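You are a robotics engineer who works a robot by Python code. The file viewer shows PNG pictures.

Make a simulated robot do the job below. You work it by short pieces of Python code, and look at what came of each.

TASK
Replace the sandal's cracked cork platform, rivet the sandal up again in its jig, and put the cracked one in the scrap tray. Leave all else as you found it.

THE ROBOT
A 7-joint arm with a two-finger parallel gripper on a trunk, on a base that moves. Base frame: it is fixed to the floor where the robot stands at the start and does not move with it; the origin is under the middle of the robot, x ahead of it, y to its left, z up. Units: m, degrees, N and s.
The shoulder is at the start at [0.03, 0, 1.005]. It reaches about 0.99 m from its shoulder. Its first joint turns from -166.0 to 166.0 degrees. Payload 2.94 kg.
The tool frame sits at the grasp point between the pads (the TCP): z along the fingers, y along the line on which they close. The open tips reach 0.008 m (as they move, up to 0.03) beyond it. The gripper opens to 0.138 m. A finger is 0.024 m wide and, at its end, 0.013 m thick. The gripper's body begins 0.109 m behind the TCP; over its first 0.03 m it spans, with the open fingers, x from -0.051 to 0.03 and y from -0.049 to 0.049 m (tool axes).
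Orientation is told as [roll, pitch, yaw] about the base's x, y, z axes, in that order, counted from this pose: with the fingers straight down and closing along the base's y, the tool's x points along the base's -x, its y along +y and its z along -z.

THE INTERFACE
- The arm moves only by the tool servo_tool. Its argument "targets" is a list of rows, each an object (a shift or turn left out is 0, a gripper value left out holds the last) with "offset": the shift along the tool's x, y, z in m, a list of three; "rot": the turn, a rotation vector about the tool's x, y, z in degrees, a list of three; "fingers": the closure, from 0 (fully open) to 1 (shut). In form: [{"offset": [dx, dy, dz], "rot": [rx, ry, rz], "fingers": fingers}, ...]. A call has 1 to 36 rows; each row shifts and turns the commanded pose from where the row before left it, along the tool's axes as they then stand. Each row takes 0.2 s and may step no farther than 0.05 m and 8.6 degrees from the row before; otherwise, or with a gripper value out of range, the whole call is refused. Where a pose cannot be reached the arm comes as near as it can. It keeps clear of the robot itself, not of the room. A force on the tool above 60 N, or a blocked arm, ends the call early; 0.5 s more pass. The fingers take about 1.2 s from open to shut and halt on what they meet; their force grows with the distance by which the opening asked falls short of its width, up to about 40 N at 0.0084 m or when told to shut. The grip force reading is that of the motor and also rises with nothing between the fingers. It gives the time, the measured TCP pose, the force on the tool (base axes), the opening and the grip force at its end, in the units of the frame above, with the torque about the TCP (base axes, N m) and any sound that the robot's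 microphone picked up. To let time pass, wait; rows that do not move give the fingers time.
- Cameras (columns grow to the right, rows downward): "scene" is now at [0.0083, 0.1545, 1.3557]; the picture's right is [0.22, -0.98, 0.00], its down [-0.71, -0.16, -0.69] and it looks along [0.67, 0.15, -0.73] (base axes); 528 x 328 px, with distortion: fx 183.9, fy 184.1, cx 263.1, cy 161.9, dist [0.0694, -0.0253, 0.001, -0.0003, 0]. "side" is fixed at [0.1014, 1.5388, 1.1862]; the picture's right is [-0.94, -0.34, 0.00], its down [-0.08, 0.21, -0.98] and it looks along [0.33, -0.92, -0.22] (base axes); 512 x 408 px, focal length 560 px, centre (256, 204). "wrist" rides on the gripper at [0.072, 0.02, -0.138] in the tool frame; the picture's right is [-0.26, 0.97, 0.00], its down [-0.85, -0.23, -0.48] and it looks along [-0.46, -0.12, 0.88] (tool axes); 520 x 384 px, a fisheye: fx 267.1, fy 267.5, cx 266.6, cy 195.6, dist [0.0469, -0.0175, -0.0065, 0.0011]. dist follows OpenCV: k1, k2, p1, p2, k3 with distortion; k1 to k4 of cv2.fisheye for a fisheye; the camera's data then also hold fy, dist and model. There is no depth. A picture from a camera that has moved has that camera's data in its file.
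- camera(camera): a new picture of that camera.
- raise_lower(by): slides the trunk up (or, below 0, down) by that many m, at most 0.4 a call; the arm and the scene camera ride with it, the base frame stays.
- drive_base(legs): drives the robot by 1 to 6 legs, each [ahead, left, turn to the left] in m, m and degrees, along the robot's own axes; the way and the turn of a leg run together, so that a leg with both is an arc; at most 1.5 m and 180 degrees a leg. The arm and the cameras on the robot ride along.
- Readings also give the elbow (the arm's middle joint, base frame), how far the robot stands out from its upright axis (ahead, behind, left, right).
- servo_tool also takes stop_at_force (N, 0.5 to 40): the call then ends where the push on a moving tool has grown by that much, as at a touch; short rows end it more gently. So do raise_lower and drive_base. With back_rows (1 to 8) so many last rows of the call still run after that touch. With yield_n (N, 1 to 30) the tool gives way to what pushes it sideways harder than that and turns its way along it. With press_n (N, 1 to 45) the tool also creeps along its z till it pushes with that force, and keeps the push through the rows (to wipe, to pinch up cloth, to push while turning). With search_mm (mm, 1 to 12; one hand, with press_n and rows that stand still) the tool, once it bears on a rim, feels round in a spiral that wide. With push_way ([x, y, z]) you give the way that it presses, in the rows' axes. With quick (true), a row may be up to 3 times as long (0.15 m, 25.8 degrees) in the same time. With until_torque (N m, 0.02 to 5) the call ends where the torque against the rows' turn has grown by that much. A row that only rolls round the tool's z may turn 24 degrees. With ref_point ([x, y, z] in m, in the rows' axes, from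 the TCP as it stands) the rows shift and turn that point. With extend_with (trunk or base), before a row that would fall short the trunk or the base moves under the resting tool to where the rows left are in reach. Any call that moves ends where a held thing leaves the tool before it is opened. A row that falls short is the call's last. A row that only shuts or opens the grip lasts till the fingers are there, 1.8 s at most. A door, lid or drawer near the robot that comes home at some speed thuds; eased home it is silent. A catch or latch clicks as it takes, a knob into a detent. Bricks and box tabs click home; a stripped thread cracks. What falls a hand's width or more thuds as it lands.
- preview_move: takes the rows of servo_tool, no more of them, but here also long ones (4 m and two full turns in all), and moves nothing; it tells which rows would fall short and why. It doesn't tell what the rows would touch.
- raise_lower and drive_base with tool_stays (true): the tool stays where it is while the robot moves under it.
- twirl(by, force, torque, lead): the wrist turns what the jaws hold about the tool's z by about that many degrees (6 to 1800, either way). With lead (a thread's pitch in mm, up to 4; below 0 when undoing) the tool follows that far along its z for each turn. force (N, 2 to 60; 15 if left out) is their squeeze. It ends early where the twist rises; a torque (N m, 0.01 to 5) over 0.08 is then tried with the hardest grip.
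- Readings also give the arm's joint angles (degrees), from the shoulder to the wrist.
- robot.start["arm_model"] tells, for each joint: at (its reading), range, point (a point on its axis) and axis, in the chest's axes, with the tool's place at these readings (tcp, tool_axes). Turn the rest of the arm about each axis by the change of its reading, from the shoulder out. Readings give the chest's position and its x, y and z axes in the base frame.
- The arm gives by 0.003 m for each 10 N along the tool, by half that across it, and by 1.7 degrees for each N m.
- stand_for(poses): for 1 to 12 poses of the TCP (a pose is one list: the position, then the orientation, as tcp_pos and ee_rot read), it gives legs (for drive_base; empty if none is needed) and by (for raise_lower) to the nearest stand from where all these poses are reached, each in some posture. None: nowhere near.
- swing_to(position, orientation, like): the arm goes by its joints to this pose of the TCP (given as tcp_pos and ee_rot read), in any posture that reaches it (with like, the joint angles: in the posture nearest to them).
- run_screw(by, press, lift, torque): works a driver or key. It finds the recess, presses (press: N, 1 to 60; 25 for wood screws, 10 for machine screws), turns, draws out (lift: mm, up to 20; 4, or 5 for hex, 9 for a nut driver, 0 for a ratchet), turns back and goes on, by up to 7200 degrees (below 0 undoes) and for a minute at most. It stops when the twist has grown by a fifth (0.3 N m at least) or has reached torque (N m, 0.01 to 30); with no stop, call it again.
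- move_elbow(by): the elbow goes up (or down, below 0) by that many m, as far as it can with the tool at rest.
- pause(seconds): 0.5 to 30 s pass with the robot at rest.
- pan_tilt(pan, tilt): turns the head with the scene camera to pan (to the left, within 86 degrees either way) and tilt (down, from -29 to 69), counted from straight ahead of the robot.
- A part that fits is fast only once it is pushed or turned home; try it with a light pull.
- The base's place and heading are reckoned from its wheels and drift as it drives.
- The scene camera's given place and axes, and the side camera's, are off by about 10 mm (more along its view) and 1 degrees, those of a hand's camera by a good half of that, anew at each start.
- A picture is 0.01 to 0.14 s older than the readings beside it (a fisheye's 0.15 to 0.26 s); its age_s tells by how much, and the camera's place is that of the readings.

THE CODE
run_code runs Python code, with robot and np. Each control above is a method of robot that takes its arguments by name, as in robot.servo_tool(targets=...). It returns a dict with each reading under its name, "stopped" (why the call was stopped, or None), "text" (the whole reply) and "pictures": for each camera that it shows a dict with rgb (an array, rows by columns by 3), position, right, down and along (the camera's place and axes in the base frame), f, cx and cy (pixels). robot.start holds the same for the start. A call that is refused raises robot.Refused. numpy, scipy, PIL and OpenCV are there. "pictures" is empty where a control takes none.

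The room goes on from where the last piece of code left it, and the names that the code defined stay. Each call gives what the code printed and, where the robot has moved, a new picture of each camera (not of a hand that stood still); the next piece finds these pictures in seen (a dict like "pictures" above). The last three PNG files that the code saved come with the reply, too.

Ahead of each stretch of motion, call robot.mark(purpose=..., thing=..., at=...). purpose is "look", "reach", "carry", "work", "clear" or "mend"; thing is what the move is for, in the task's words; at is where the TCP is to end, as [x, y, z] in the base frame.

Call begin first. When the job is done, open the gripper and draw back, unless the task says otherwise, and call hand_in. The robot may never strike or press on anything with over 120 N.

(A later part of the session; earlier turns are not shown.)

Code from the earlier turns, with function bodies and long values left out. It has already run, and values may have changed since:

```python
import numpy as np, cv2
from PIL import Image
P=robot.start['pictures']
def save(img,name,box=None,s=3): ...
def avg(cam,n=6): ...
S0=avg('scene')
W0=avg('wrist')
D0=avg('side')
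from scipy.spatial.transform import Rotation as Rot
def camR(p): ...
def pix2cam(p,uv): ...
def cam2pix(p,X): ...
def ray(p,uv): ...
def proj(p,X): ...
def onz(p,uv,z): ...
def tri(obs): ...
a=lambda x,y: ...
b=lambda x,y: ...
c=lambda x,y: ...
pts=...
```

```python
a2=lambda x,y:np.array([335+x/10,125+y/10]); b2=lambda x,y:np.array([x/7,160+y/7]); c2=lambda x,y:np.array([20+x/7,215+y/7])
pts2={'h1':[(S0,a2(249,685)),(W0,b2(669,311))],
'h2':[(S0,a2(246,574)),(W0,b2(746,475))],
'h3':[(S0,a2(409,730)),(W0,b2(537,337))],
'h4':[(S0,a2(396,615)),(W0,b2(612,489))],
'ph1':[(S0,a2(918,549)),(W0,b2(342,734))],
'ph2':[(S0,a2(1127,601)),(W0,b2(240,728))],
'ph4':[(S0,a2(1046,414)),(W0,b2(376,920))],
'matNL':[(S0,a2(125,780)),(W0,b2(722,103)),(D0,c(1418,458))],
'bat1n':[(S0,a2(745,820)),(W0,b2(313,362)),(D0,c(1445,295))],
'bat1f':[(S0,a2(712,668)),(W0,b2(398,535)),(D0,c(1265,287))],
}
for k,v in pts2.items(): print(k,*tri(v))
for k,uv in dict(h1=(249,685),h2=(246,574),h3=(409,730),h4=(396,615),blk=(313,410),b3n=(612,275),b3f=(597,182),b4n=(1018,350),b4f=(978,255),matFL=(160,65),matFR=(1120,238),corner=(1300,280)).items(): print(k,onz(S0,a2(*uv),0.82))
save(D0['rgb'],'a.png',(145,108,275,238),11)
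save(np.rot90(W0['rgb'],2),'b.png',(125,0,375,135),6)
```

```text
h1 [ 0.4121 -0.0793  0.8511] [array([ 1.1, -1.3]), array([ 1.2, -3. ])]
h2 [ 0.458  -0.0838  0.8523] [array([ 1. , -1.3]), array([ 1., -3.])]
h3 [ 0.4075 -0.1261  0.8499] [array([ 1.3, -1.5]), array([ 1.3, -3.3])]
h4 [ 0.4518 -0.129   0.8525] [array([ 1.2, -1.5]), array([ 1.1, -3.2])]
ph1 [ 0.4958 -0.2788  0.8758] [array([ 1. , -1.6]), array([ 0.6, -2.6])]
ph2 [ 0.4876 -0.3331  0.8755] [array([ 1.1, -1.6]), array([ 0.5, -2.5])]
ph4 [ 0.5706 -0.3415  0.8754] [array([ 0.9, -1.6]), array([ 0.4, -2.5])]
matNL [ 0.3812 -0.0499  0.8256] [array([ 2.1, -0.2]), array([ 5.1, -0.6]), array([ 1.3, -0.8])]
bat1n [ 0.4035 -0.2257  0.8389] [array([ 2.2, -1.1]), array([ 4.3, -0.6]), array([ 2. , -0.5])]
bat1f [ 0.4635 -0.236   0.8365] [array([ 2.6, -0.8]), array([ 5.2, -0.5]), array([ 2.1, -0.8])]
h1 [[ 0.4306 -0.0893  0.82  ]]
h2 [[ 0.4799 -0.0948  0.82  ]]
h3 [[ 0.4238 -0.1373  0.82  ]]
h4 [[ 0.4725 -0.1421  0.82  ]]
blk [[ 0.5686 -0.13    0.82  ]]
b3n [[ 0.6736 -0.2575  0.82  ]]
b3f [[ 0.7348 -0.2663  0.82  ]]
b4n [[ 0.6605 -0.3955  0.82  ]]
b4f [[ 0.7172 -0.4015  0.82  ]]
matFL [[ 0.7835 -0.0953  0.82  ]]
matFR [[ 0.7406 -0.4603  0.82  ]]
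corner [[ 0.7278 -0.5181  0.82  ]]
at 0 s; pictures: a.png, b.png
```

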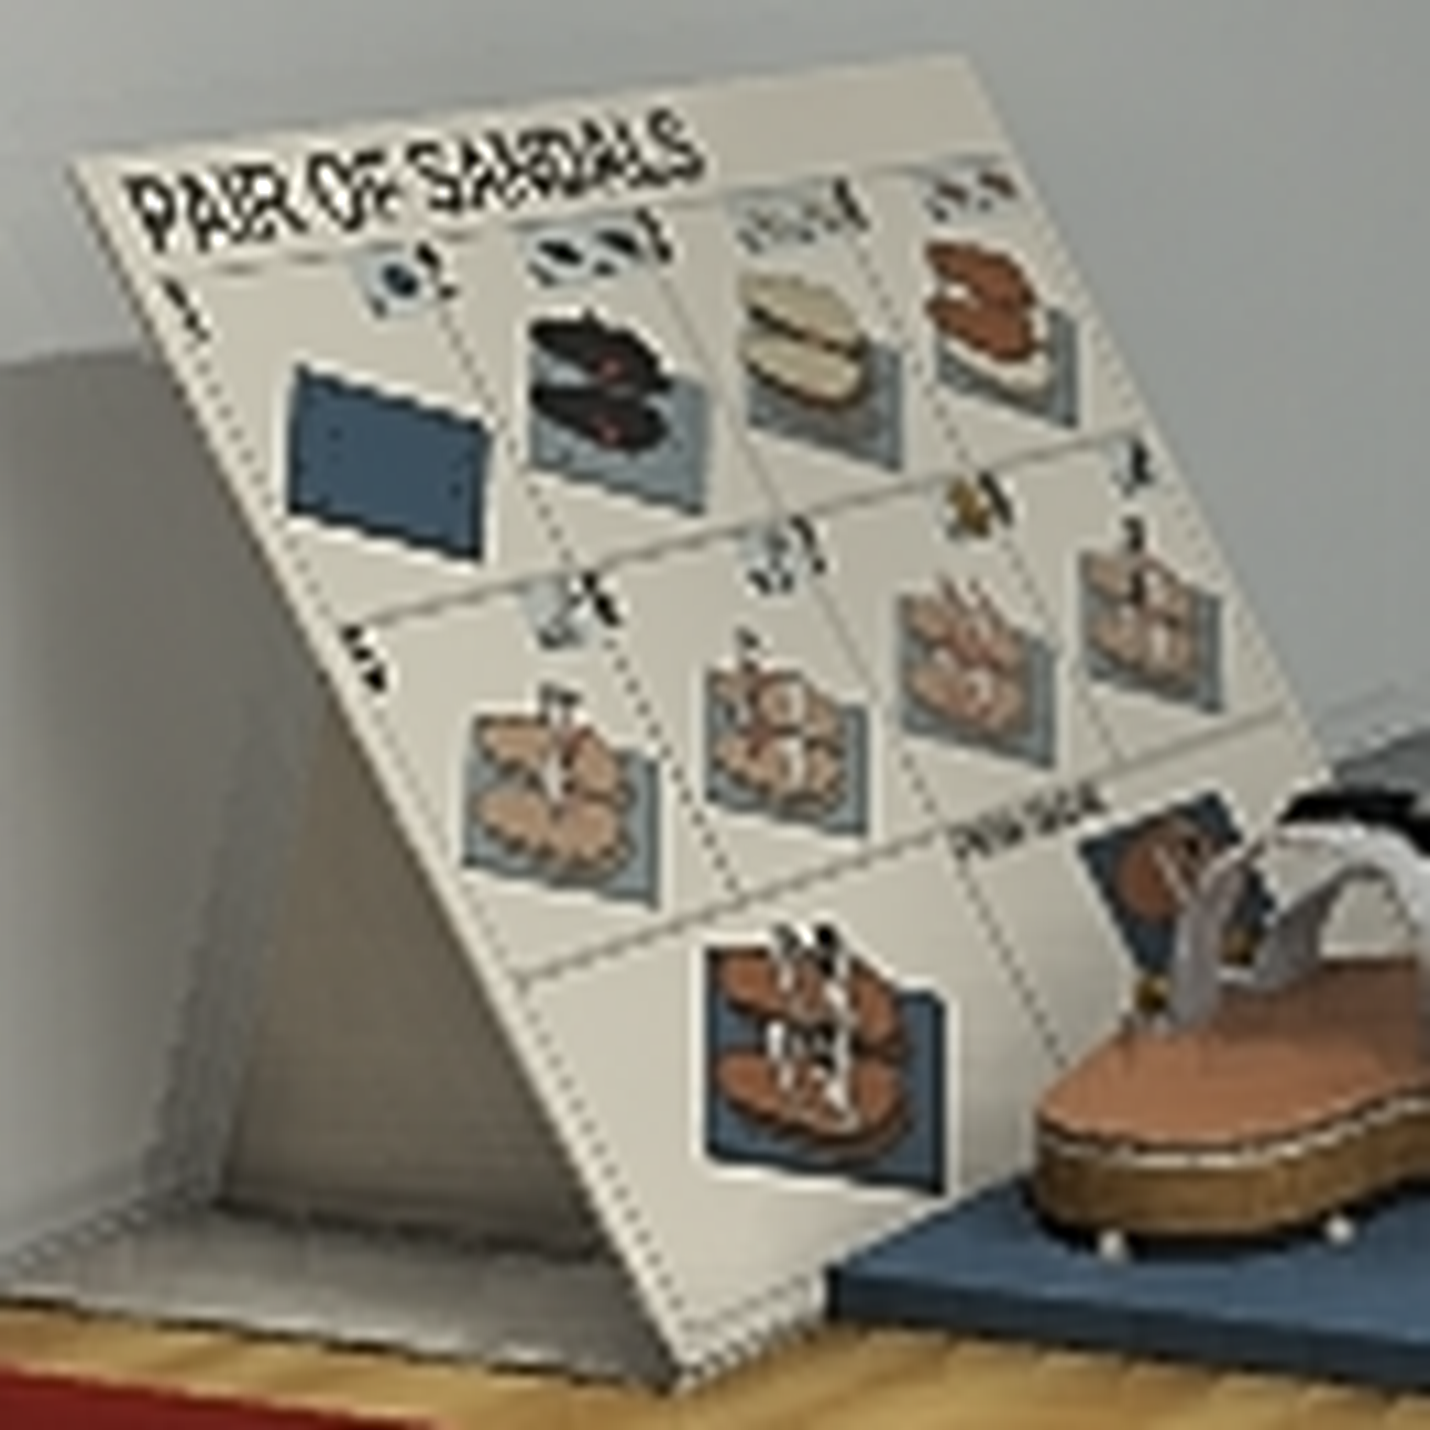

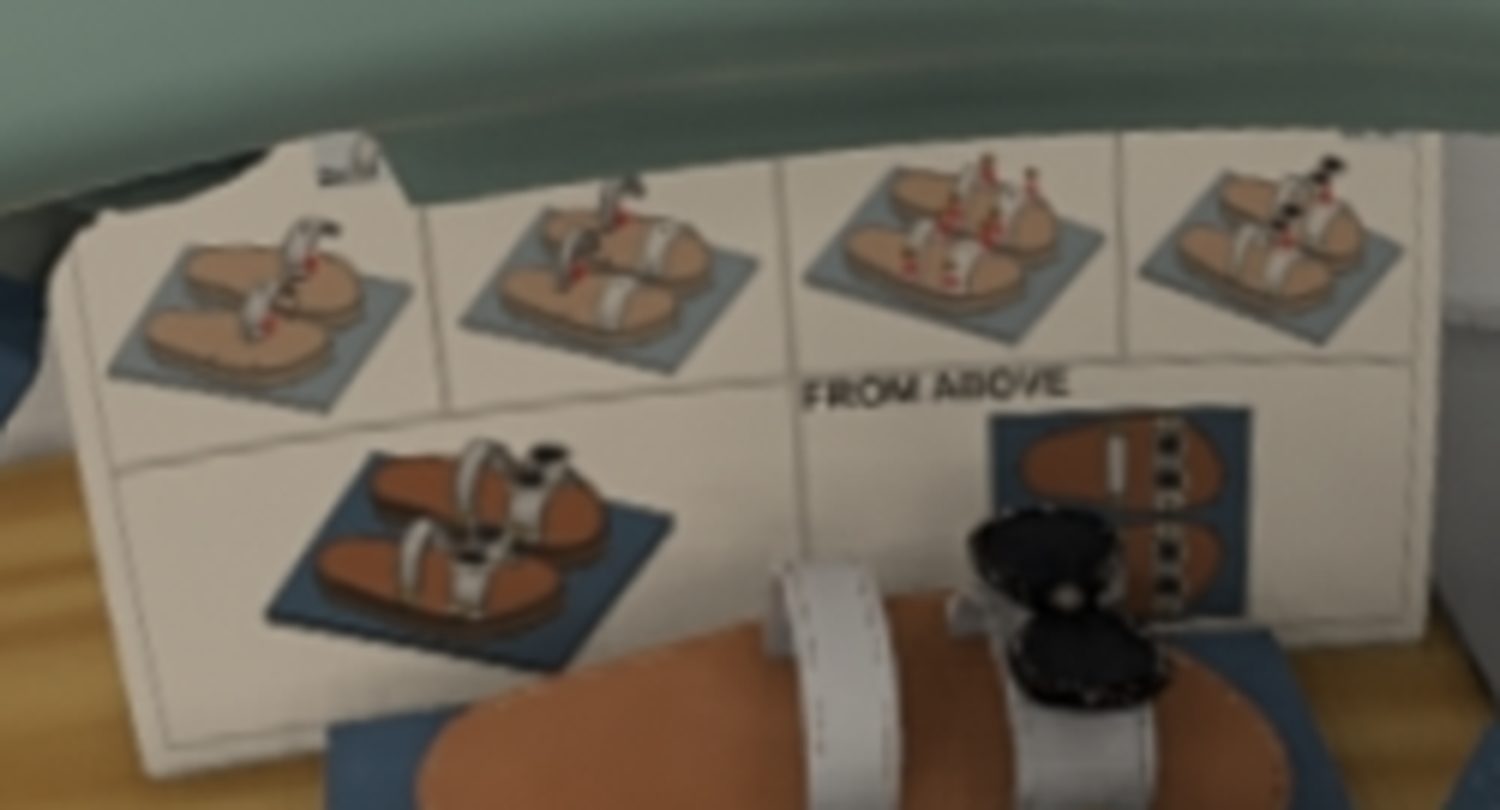

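```python
R0=np.diag([-1.,1,-1])
def Rrpy(rpy): return Rot.from_euler('xyz',rpy,degrees=True).as_matrix()@R0
def rpyR(R): return Rot.from_matrix(R@R0.T).as_euler('xyz',degrees=True)
ST={'r':robot.start,'f':0.0}
LOG=[]
def rep(r,tag=''):
    ST['r']=r; LOG.append((tag,{k:v for k,v in r.items() if k not in('pictures',)}))
    extra=[l for l in r['text'].split('\n') if not l.startswith(('time_s','tcp_pos','ee_rot','wrist_force','moment','grip_width','grasp_force','joint angles','elbow','trunk travel','robot x','stands out','chest','head pan'))]
    print(tag,'t',r['time_s'],'tcp',r['tcp_pos'],'rot',r['ee_rot'],'F',r['wrist_force'],'M',r['moment'],'w',r['grip_width'],'gf',r['grasp_force'],'stop',r['stopped'],extra,'chest',r['chest position'])
    return r
def cur(): return np.array(ST['r']['tcp_pos'],float),Rrpy(ST['r']['ee_rot'])
def rows_from(poses,p0,Ra):
    rows=[]
    for p,R,f in poses:
        row={'offset':[float(x) for x in Ra.T@(p-p0)],'rot':[float(x) for x in Rot.from_matrix(Ra.T@R).as_rotvec(degrees=True)]}
        if f is not None: row['fingers']=float(np.clip(f,0,1))
        rows.append(row); p0,Ra=p,R
    return rows
def plan(way,rpy=None,f=None,v=0.035,w=7.0,blend=0.03,nmin=2,rspan=(0,1),fspan=(0,1),start=None):
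    """smooth path through way points, corners rounded, eased at both ends"""
    p0,Ra=start if start is not None else cur(); Rb=Ra if rpy is None else (Rrpy(rpy) if np.ndim(rpy)==1 else rpy)
    P=[p0]+[np.array(x,float) for x in way]; D=[P[0]]
    for i in range(1,len(P)-1):
        la=np.linalg.norm(P[i]-P[i-1]);lb=np.linalg.norm(P[i+1]-P[i]); 
        if la<1e-6 or lb<1e-6: continue
        ra=min(blend,la*.5);rb=min(blend,lb*.5)
        A=P[i]+(P[i-1]-P[i])*ra/la;B=P[i]+(P[i+1]-P[i])*rb/lb
        for t in np.linspace(0,1,12): D.append((1-t)**2*A+2*t*(1-t)*P[i]+t*t*B)
    D.append(P[-1]); D=np.array(D); s=np.r_[0,np.cumsum(np.linalg.norm(np.diff(D,axis=0),axis=1)+1e-9)]; L=s[-1]
    rv=Rot.from_matrix(Rb@Ra.T).as_rotvec(); ang=np.degrees(np.linalg.norm(rv))
    n=nmin
    while True:
        wts=np.minimum(1,np.minimum((np.arange(n)+1)/2.5,(n-np.arange(n))/3.0)); fr=np.cumsum(wts)/wts.sum()
        rf=np.clip((fr-rspan[0])/(rspan[1]-rspan[0]),0,1)
        if np.diff(np.r_[0,fr]).max()*L<=v and np.diff(np.r_[0,rf]).max()*ang<=w: break
        n+=1
    f0=ST['f']; poses=[]
    for t,tr in zip(fr,rf):
        p=np.array([np.interp(t*L,s,D[:,k]) for k in range(3)])
        tf=np.clip((t-fspan[0])/(fspan[1]-fspan[0]),0,1)
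        poses.append((p,Rot.from_rotvec(rv*tr).as_matrix()@Ra,None if f is None else f0+(f-f0)*tf))
    return rows_from(poses,p0,Ra)
def go(way,rpy=None,f=None,tag='',kw={},**k):
    rows=plan(way,rpy,f,**k)
    for i in range(0,len(rows),36):
        r=robot.servo_tool(targets=rows[i:i+36],**kw)
        if r['stopped']: break
    if f is not None: ST['f']=f
    return rep(r,tag)
V={}
def snap(name,n=8,others=False):
    p=avg('wrist',n); p['r']={k:v for k,v in ST['r'].items() if k!='pictures'}; V[name]=p
    t,R=cur(); print(name,'cam in tool',R.T@(p['position']-t),'rot',rpyR(camR(p)@RC.T))
    if others: p['S']=avg('scene',3); p['D']=avg('side',3)
    return p
RC=Rrpy([0,0,0]).T@camR(W0)
print(RC)
W0['r']={k:v for k,v in robot.start.items() if k!='pictures'};W0['S']=S0;W0['D']=D0;V['w0']=W0
robot.mark(purpose='reach',thing='sandal in the jig',at=[0.45,0.135,1.0])
go([[0.45,0.135,1.0]],[0,0,-6.3],0.6,'in')
p=snap('w1',others=True)
print(ST['r']['joint angles'])
save(p['rgb'],'a.png',None,3)
save(p['D']['rgb'],'c.png',(230,120,380,245),9)
```

```text
[[-0.2618 -0.8485 -0.46  ]
 [ 0.9651 -0.2302 -0.1248]
 [ 0.     -0.4766  0.8791]]
in t 1.7 tcp [0.4488, 0.1344, 0.9998] rot [0.1, 0.2, -6.4] F [0.5, -0.3, 0.4] M [0.01, 0.0, 0.01] w 0.0549 gf 0.2 stop None ["joints allow a turn about the tool's z of: [150.0, -200.0]"] chest [0.0008, -0.0004, 1.0057]
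w1 cam in tool [ 0.0735  0.021  -0.1395] rot [ 0.0565  0.2729 -6.4202]
[-17.9, 10.2, -0.2, 98.5, 0.2, 71.4, 24.0]
at 2 s; pictures: scene, wrist, side, a.png, c.png
```

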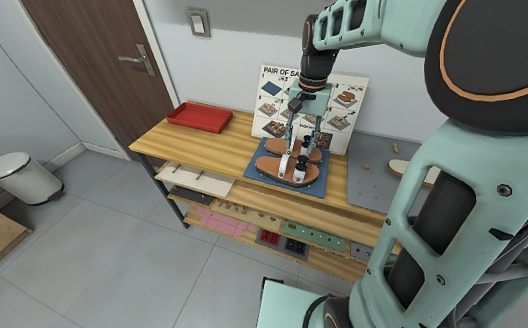

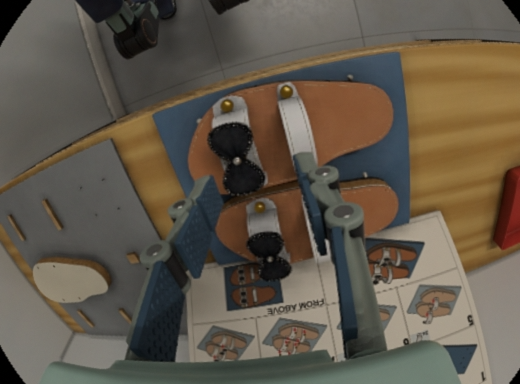

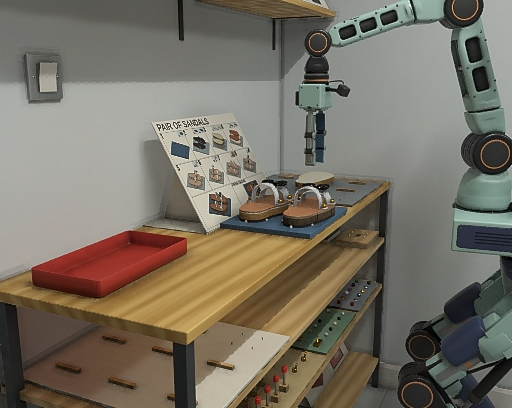

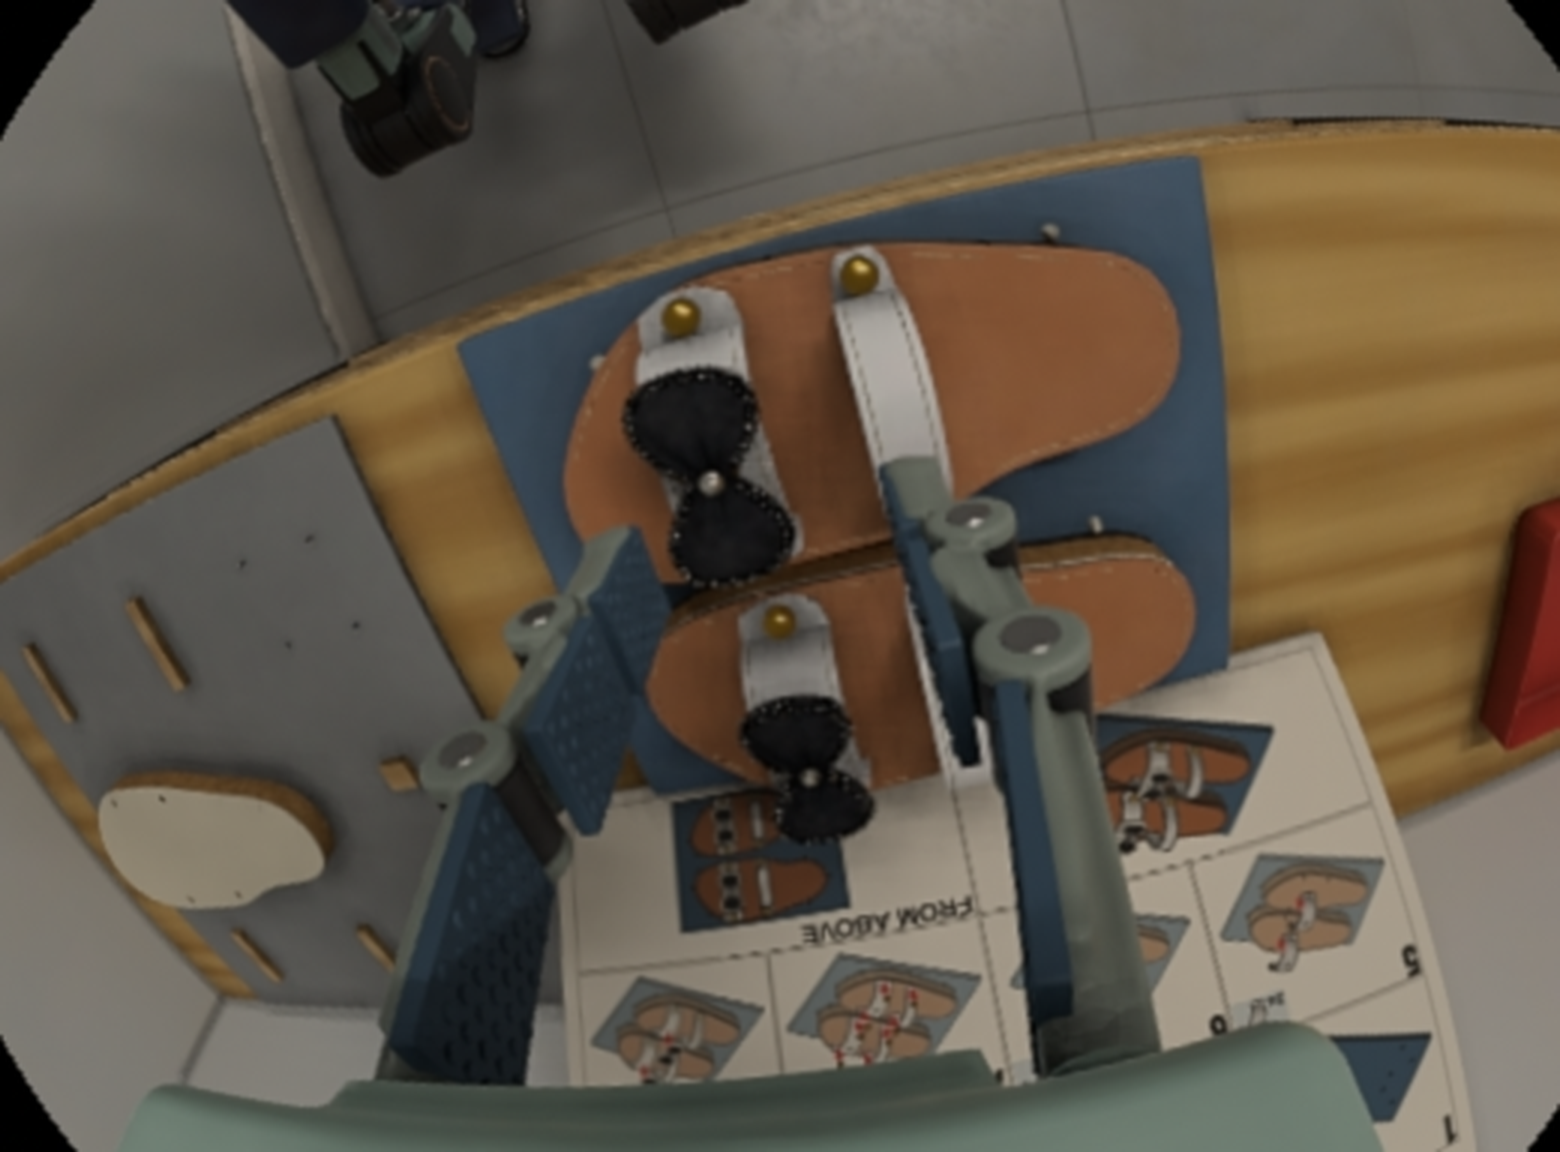

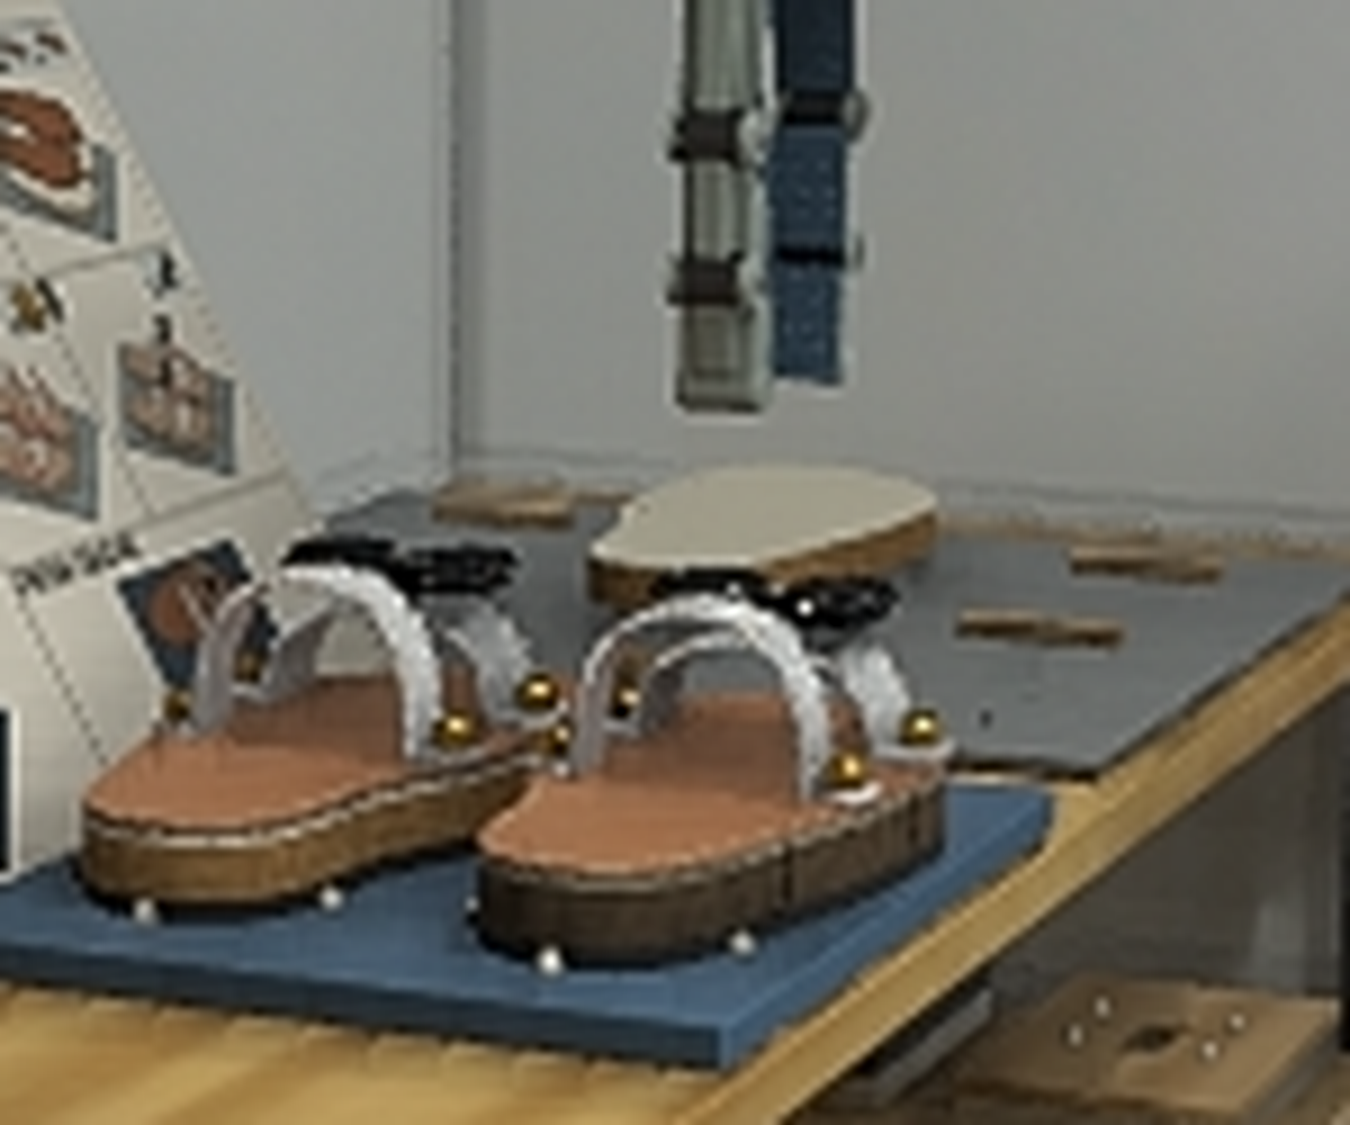

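```python
from PIL import ImageDraw
def crop(p,name,box,s,marks=None,gamma=1.0,grid=10):
    img=p['rgb'] if isinstance(p,dict) else p
    img=(255*(img/255.)**gamma).astype(np.uint8)
    im=Image.fromarray(img).crop(box); im=im.resize((int(im.width*s),int(im.height*s)),Image.BICUBIC); d=ImageDraw.Draw(im)
    if grid:
        for x in range((box[0]//grid+1)*grid,box[2],grid): d.line([((x-box[0])*s,0),((x-box[0])*s,8)],fill=(255,255,0)); d.text(((x-box[0])*s+2,8),str(x),fill=(255,255,0))
        for y in range((box[1]//grid+1)*grid,box[3],grid): d.line([(0,(y-box[1])*s),(8,(y-box[1])*s)],fill=(255,255,0)); d.text((10,(y-box[1])*s-5),str(y),fill=(255,255,0))
    if marks is not None:
        for u,v in np.atleast_2d(marks):
            x=(u-box[0])*s;y=(v-box[1])*s; d.ellipse([x-2,y-2,x+2,y+2],fill=(0,255,0))
    if name: im.save(name)
    return im
crop(V['w1'],'a.png',(140,45,410,290),6,gamma=0.7)
crop(V['w1'],'b.png',(0,130,180,335),7,gamma=0.7)
crop(V['w0'],'c.png',(330,130,500,300),8,gamma=0.7)
```

```text
at 2 s; pictures: a.png, b.png, c.png
```

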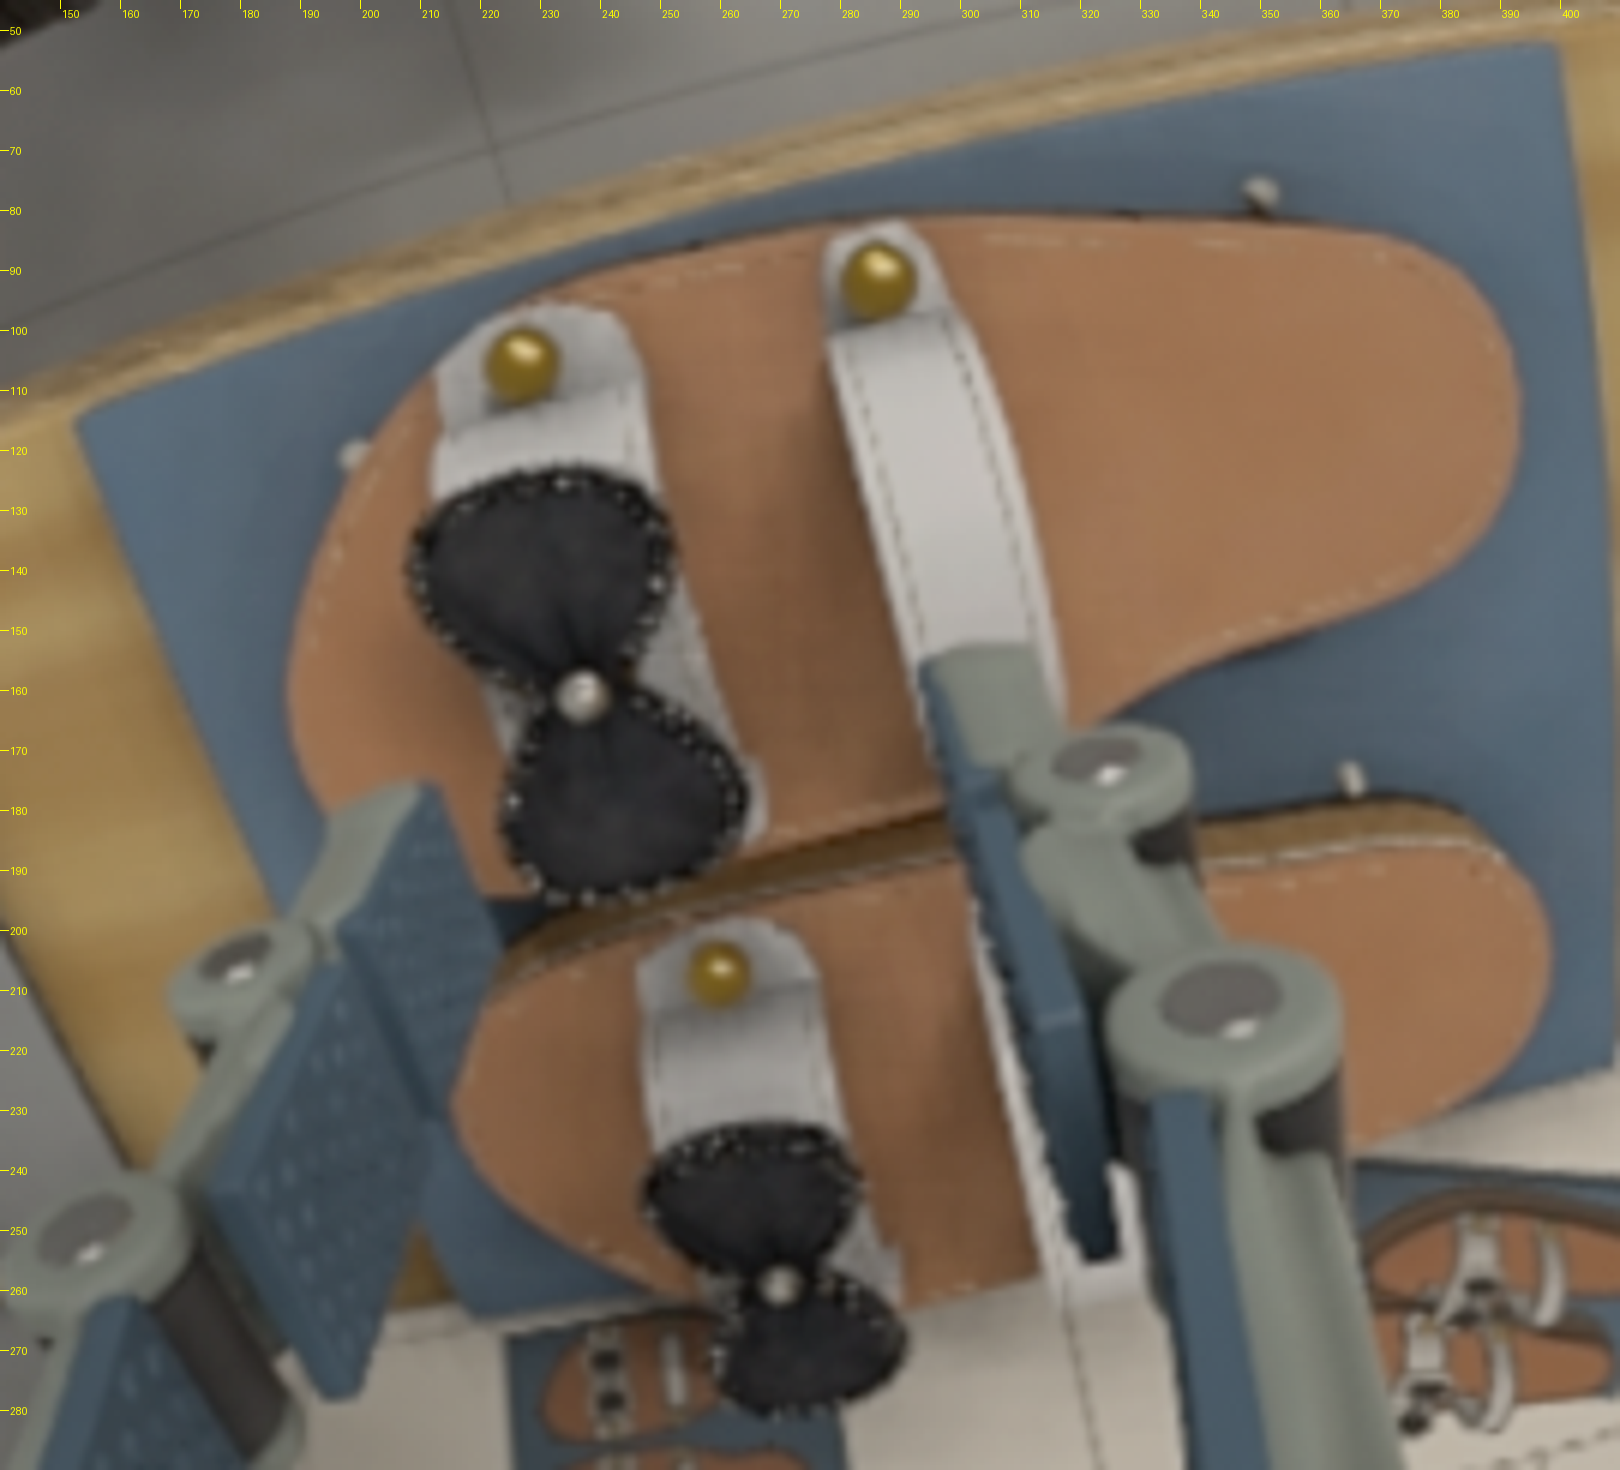

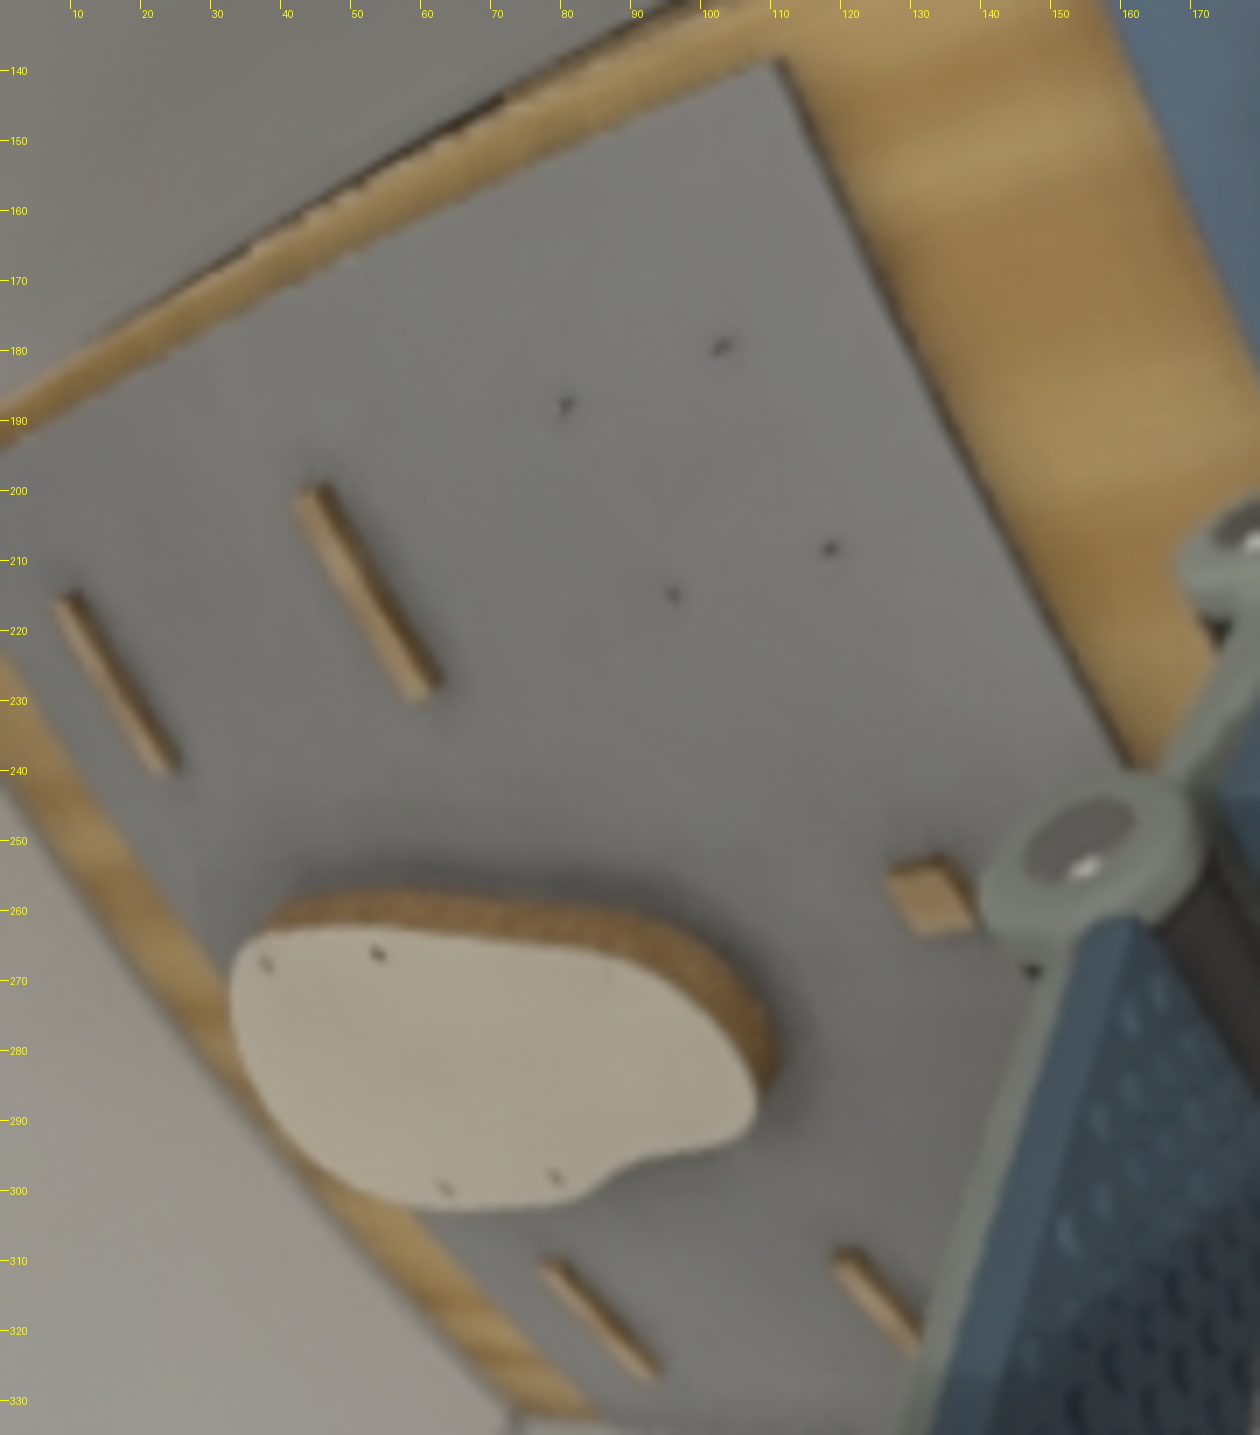

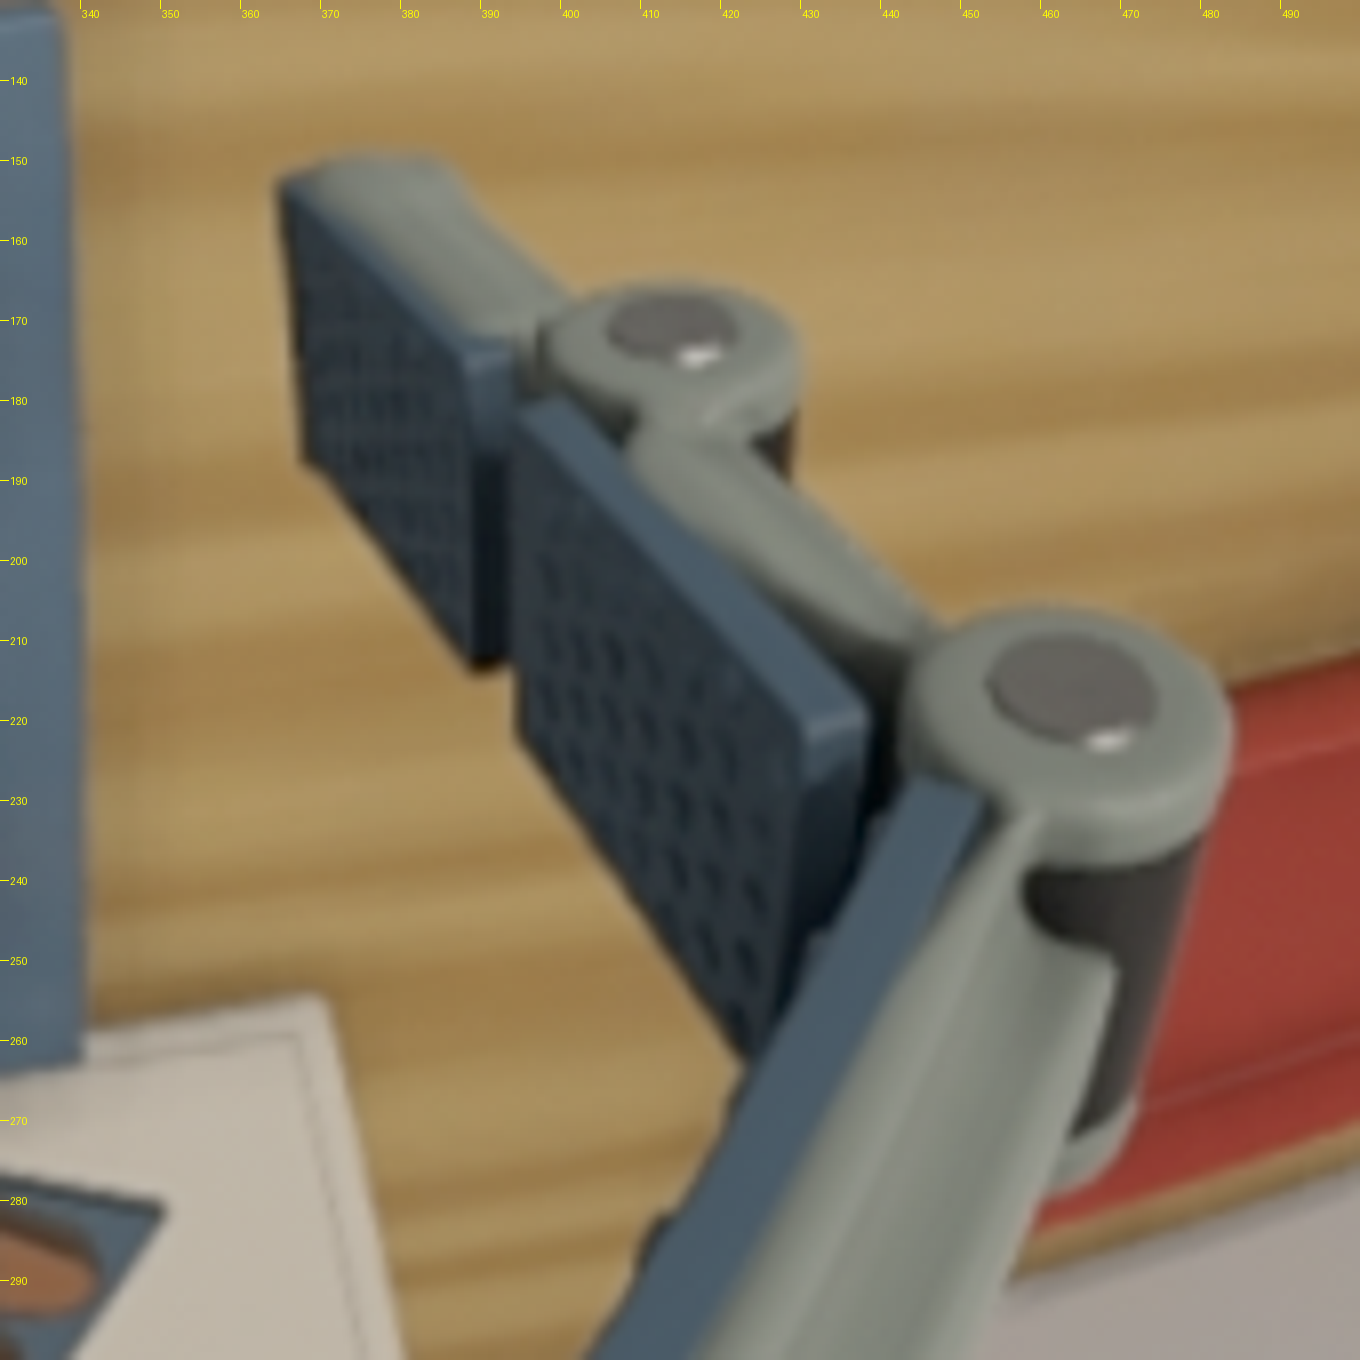

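```python
crop(V['w0'],'a.png',(55,190,185,325),10,gamma=0.6)
crop(V['w1'],'b.png',(140,165,240,290),10,gamma=0.6)
crop(V['w1'],'c.png',(280,140,375,265),10,gamma=0.6)
```

```text
at 2 s; pictures: a.png, b.png, c.png
```

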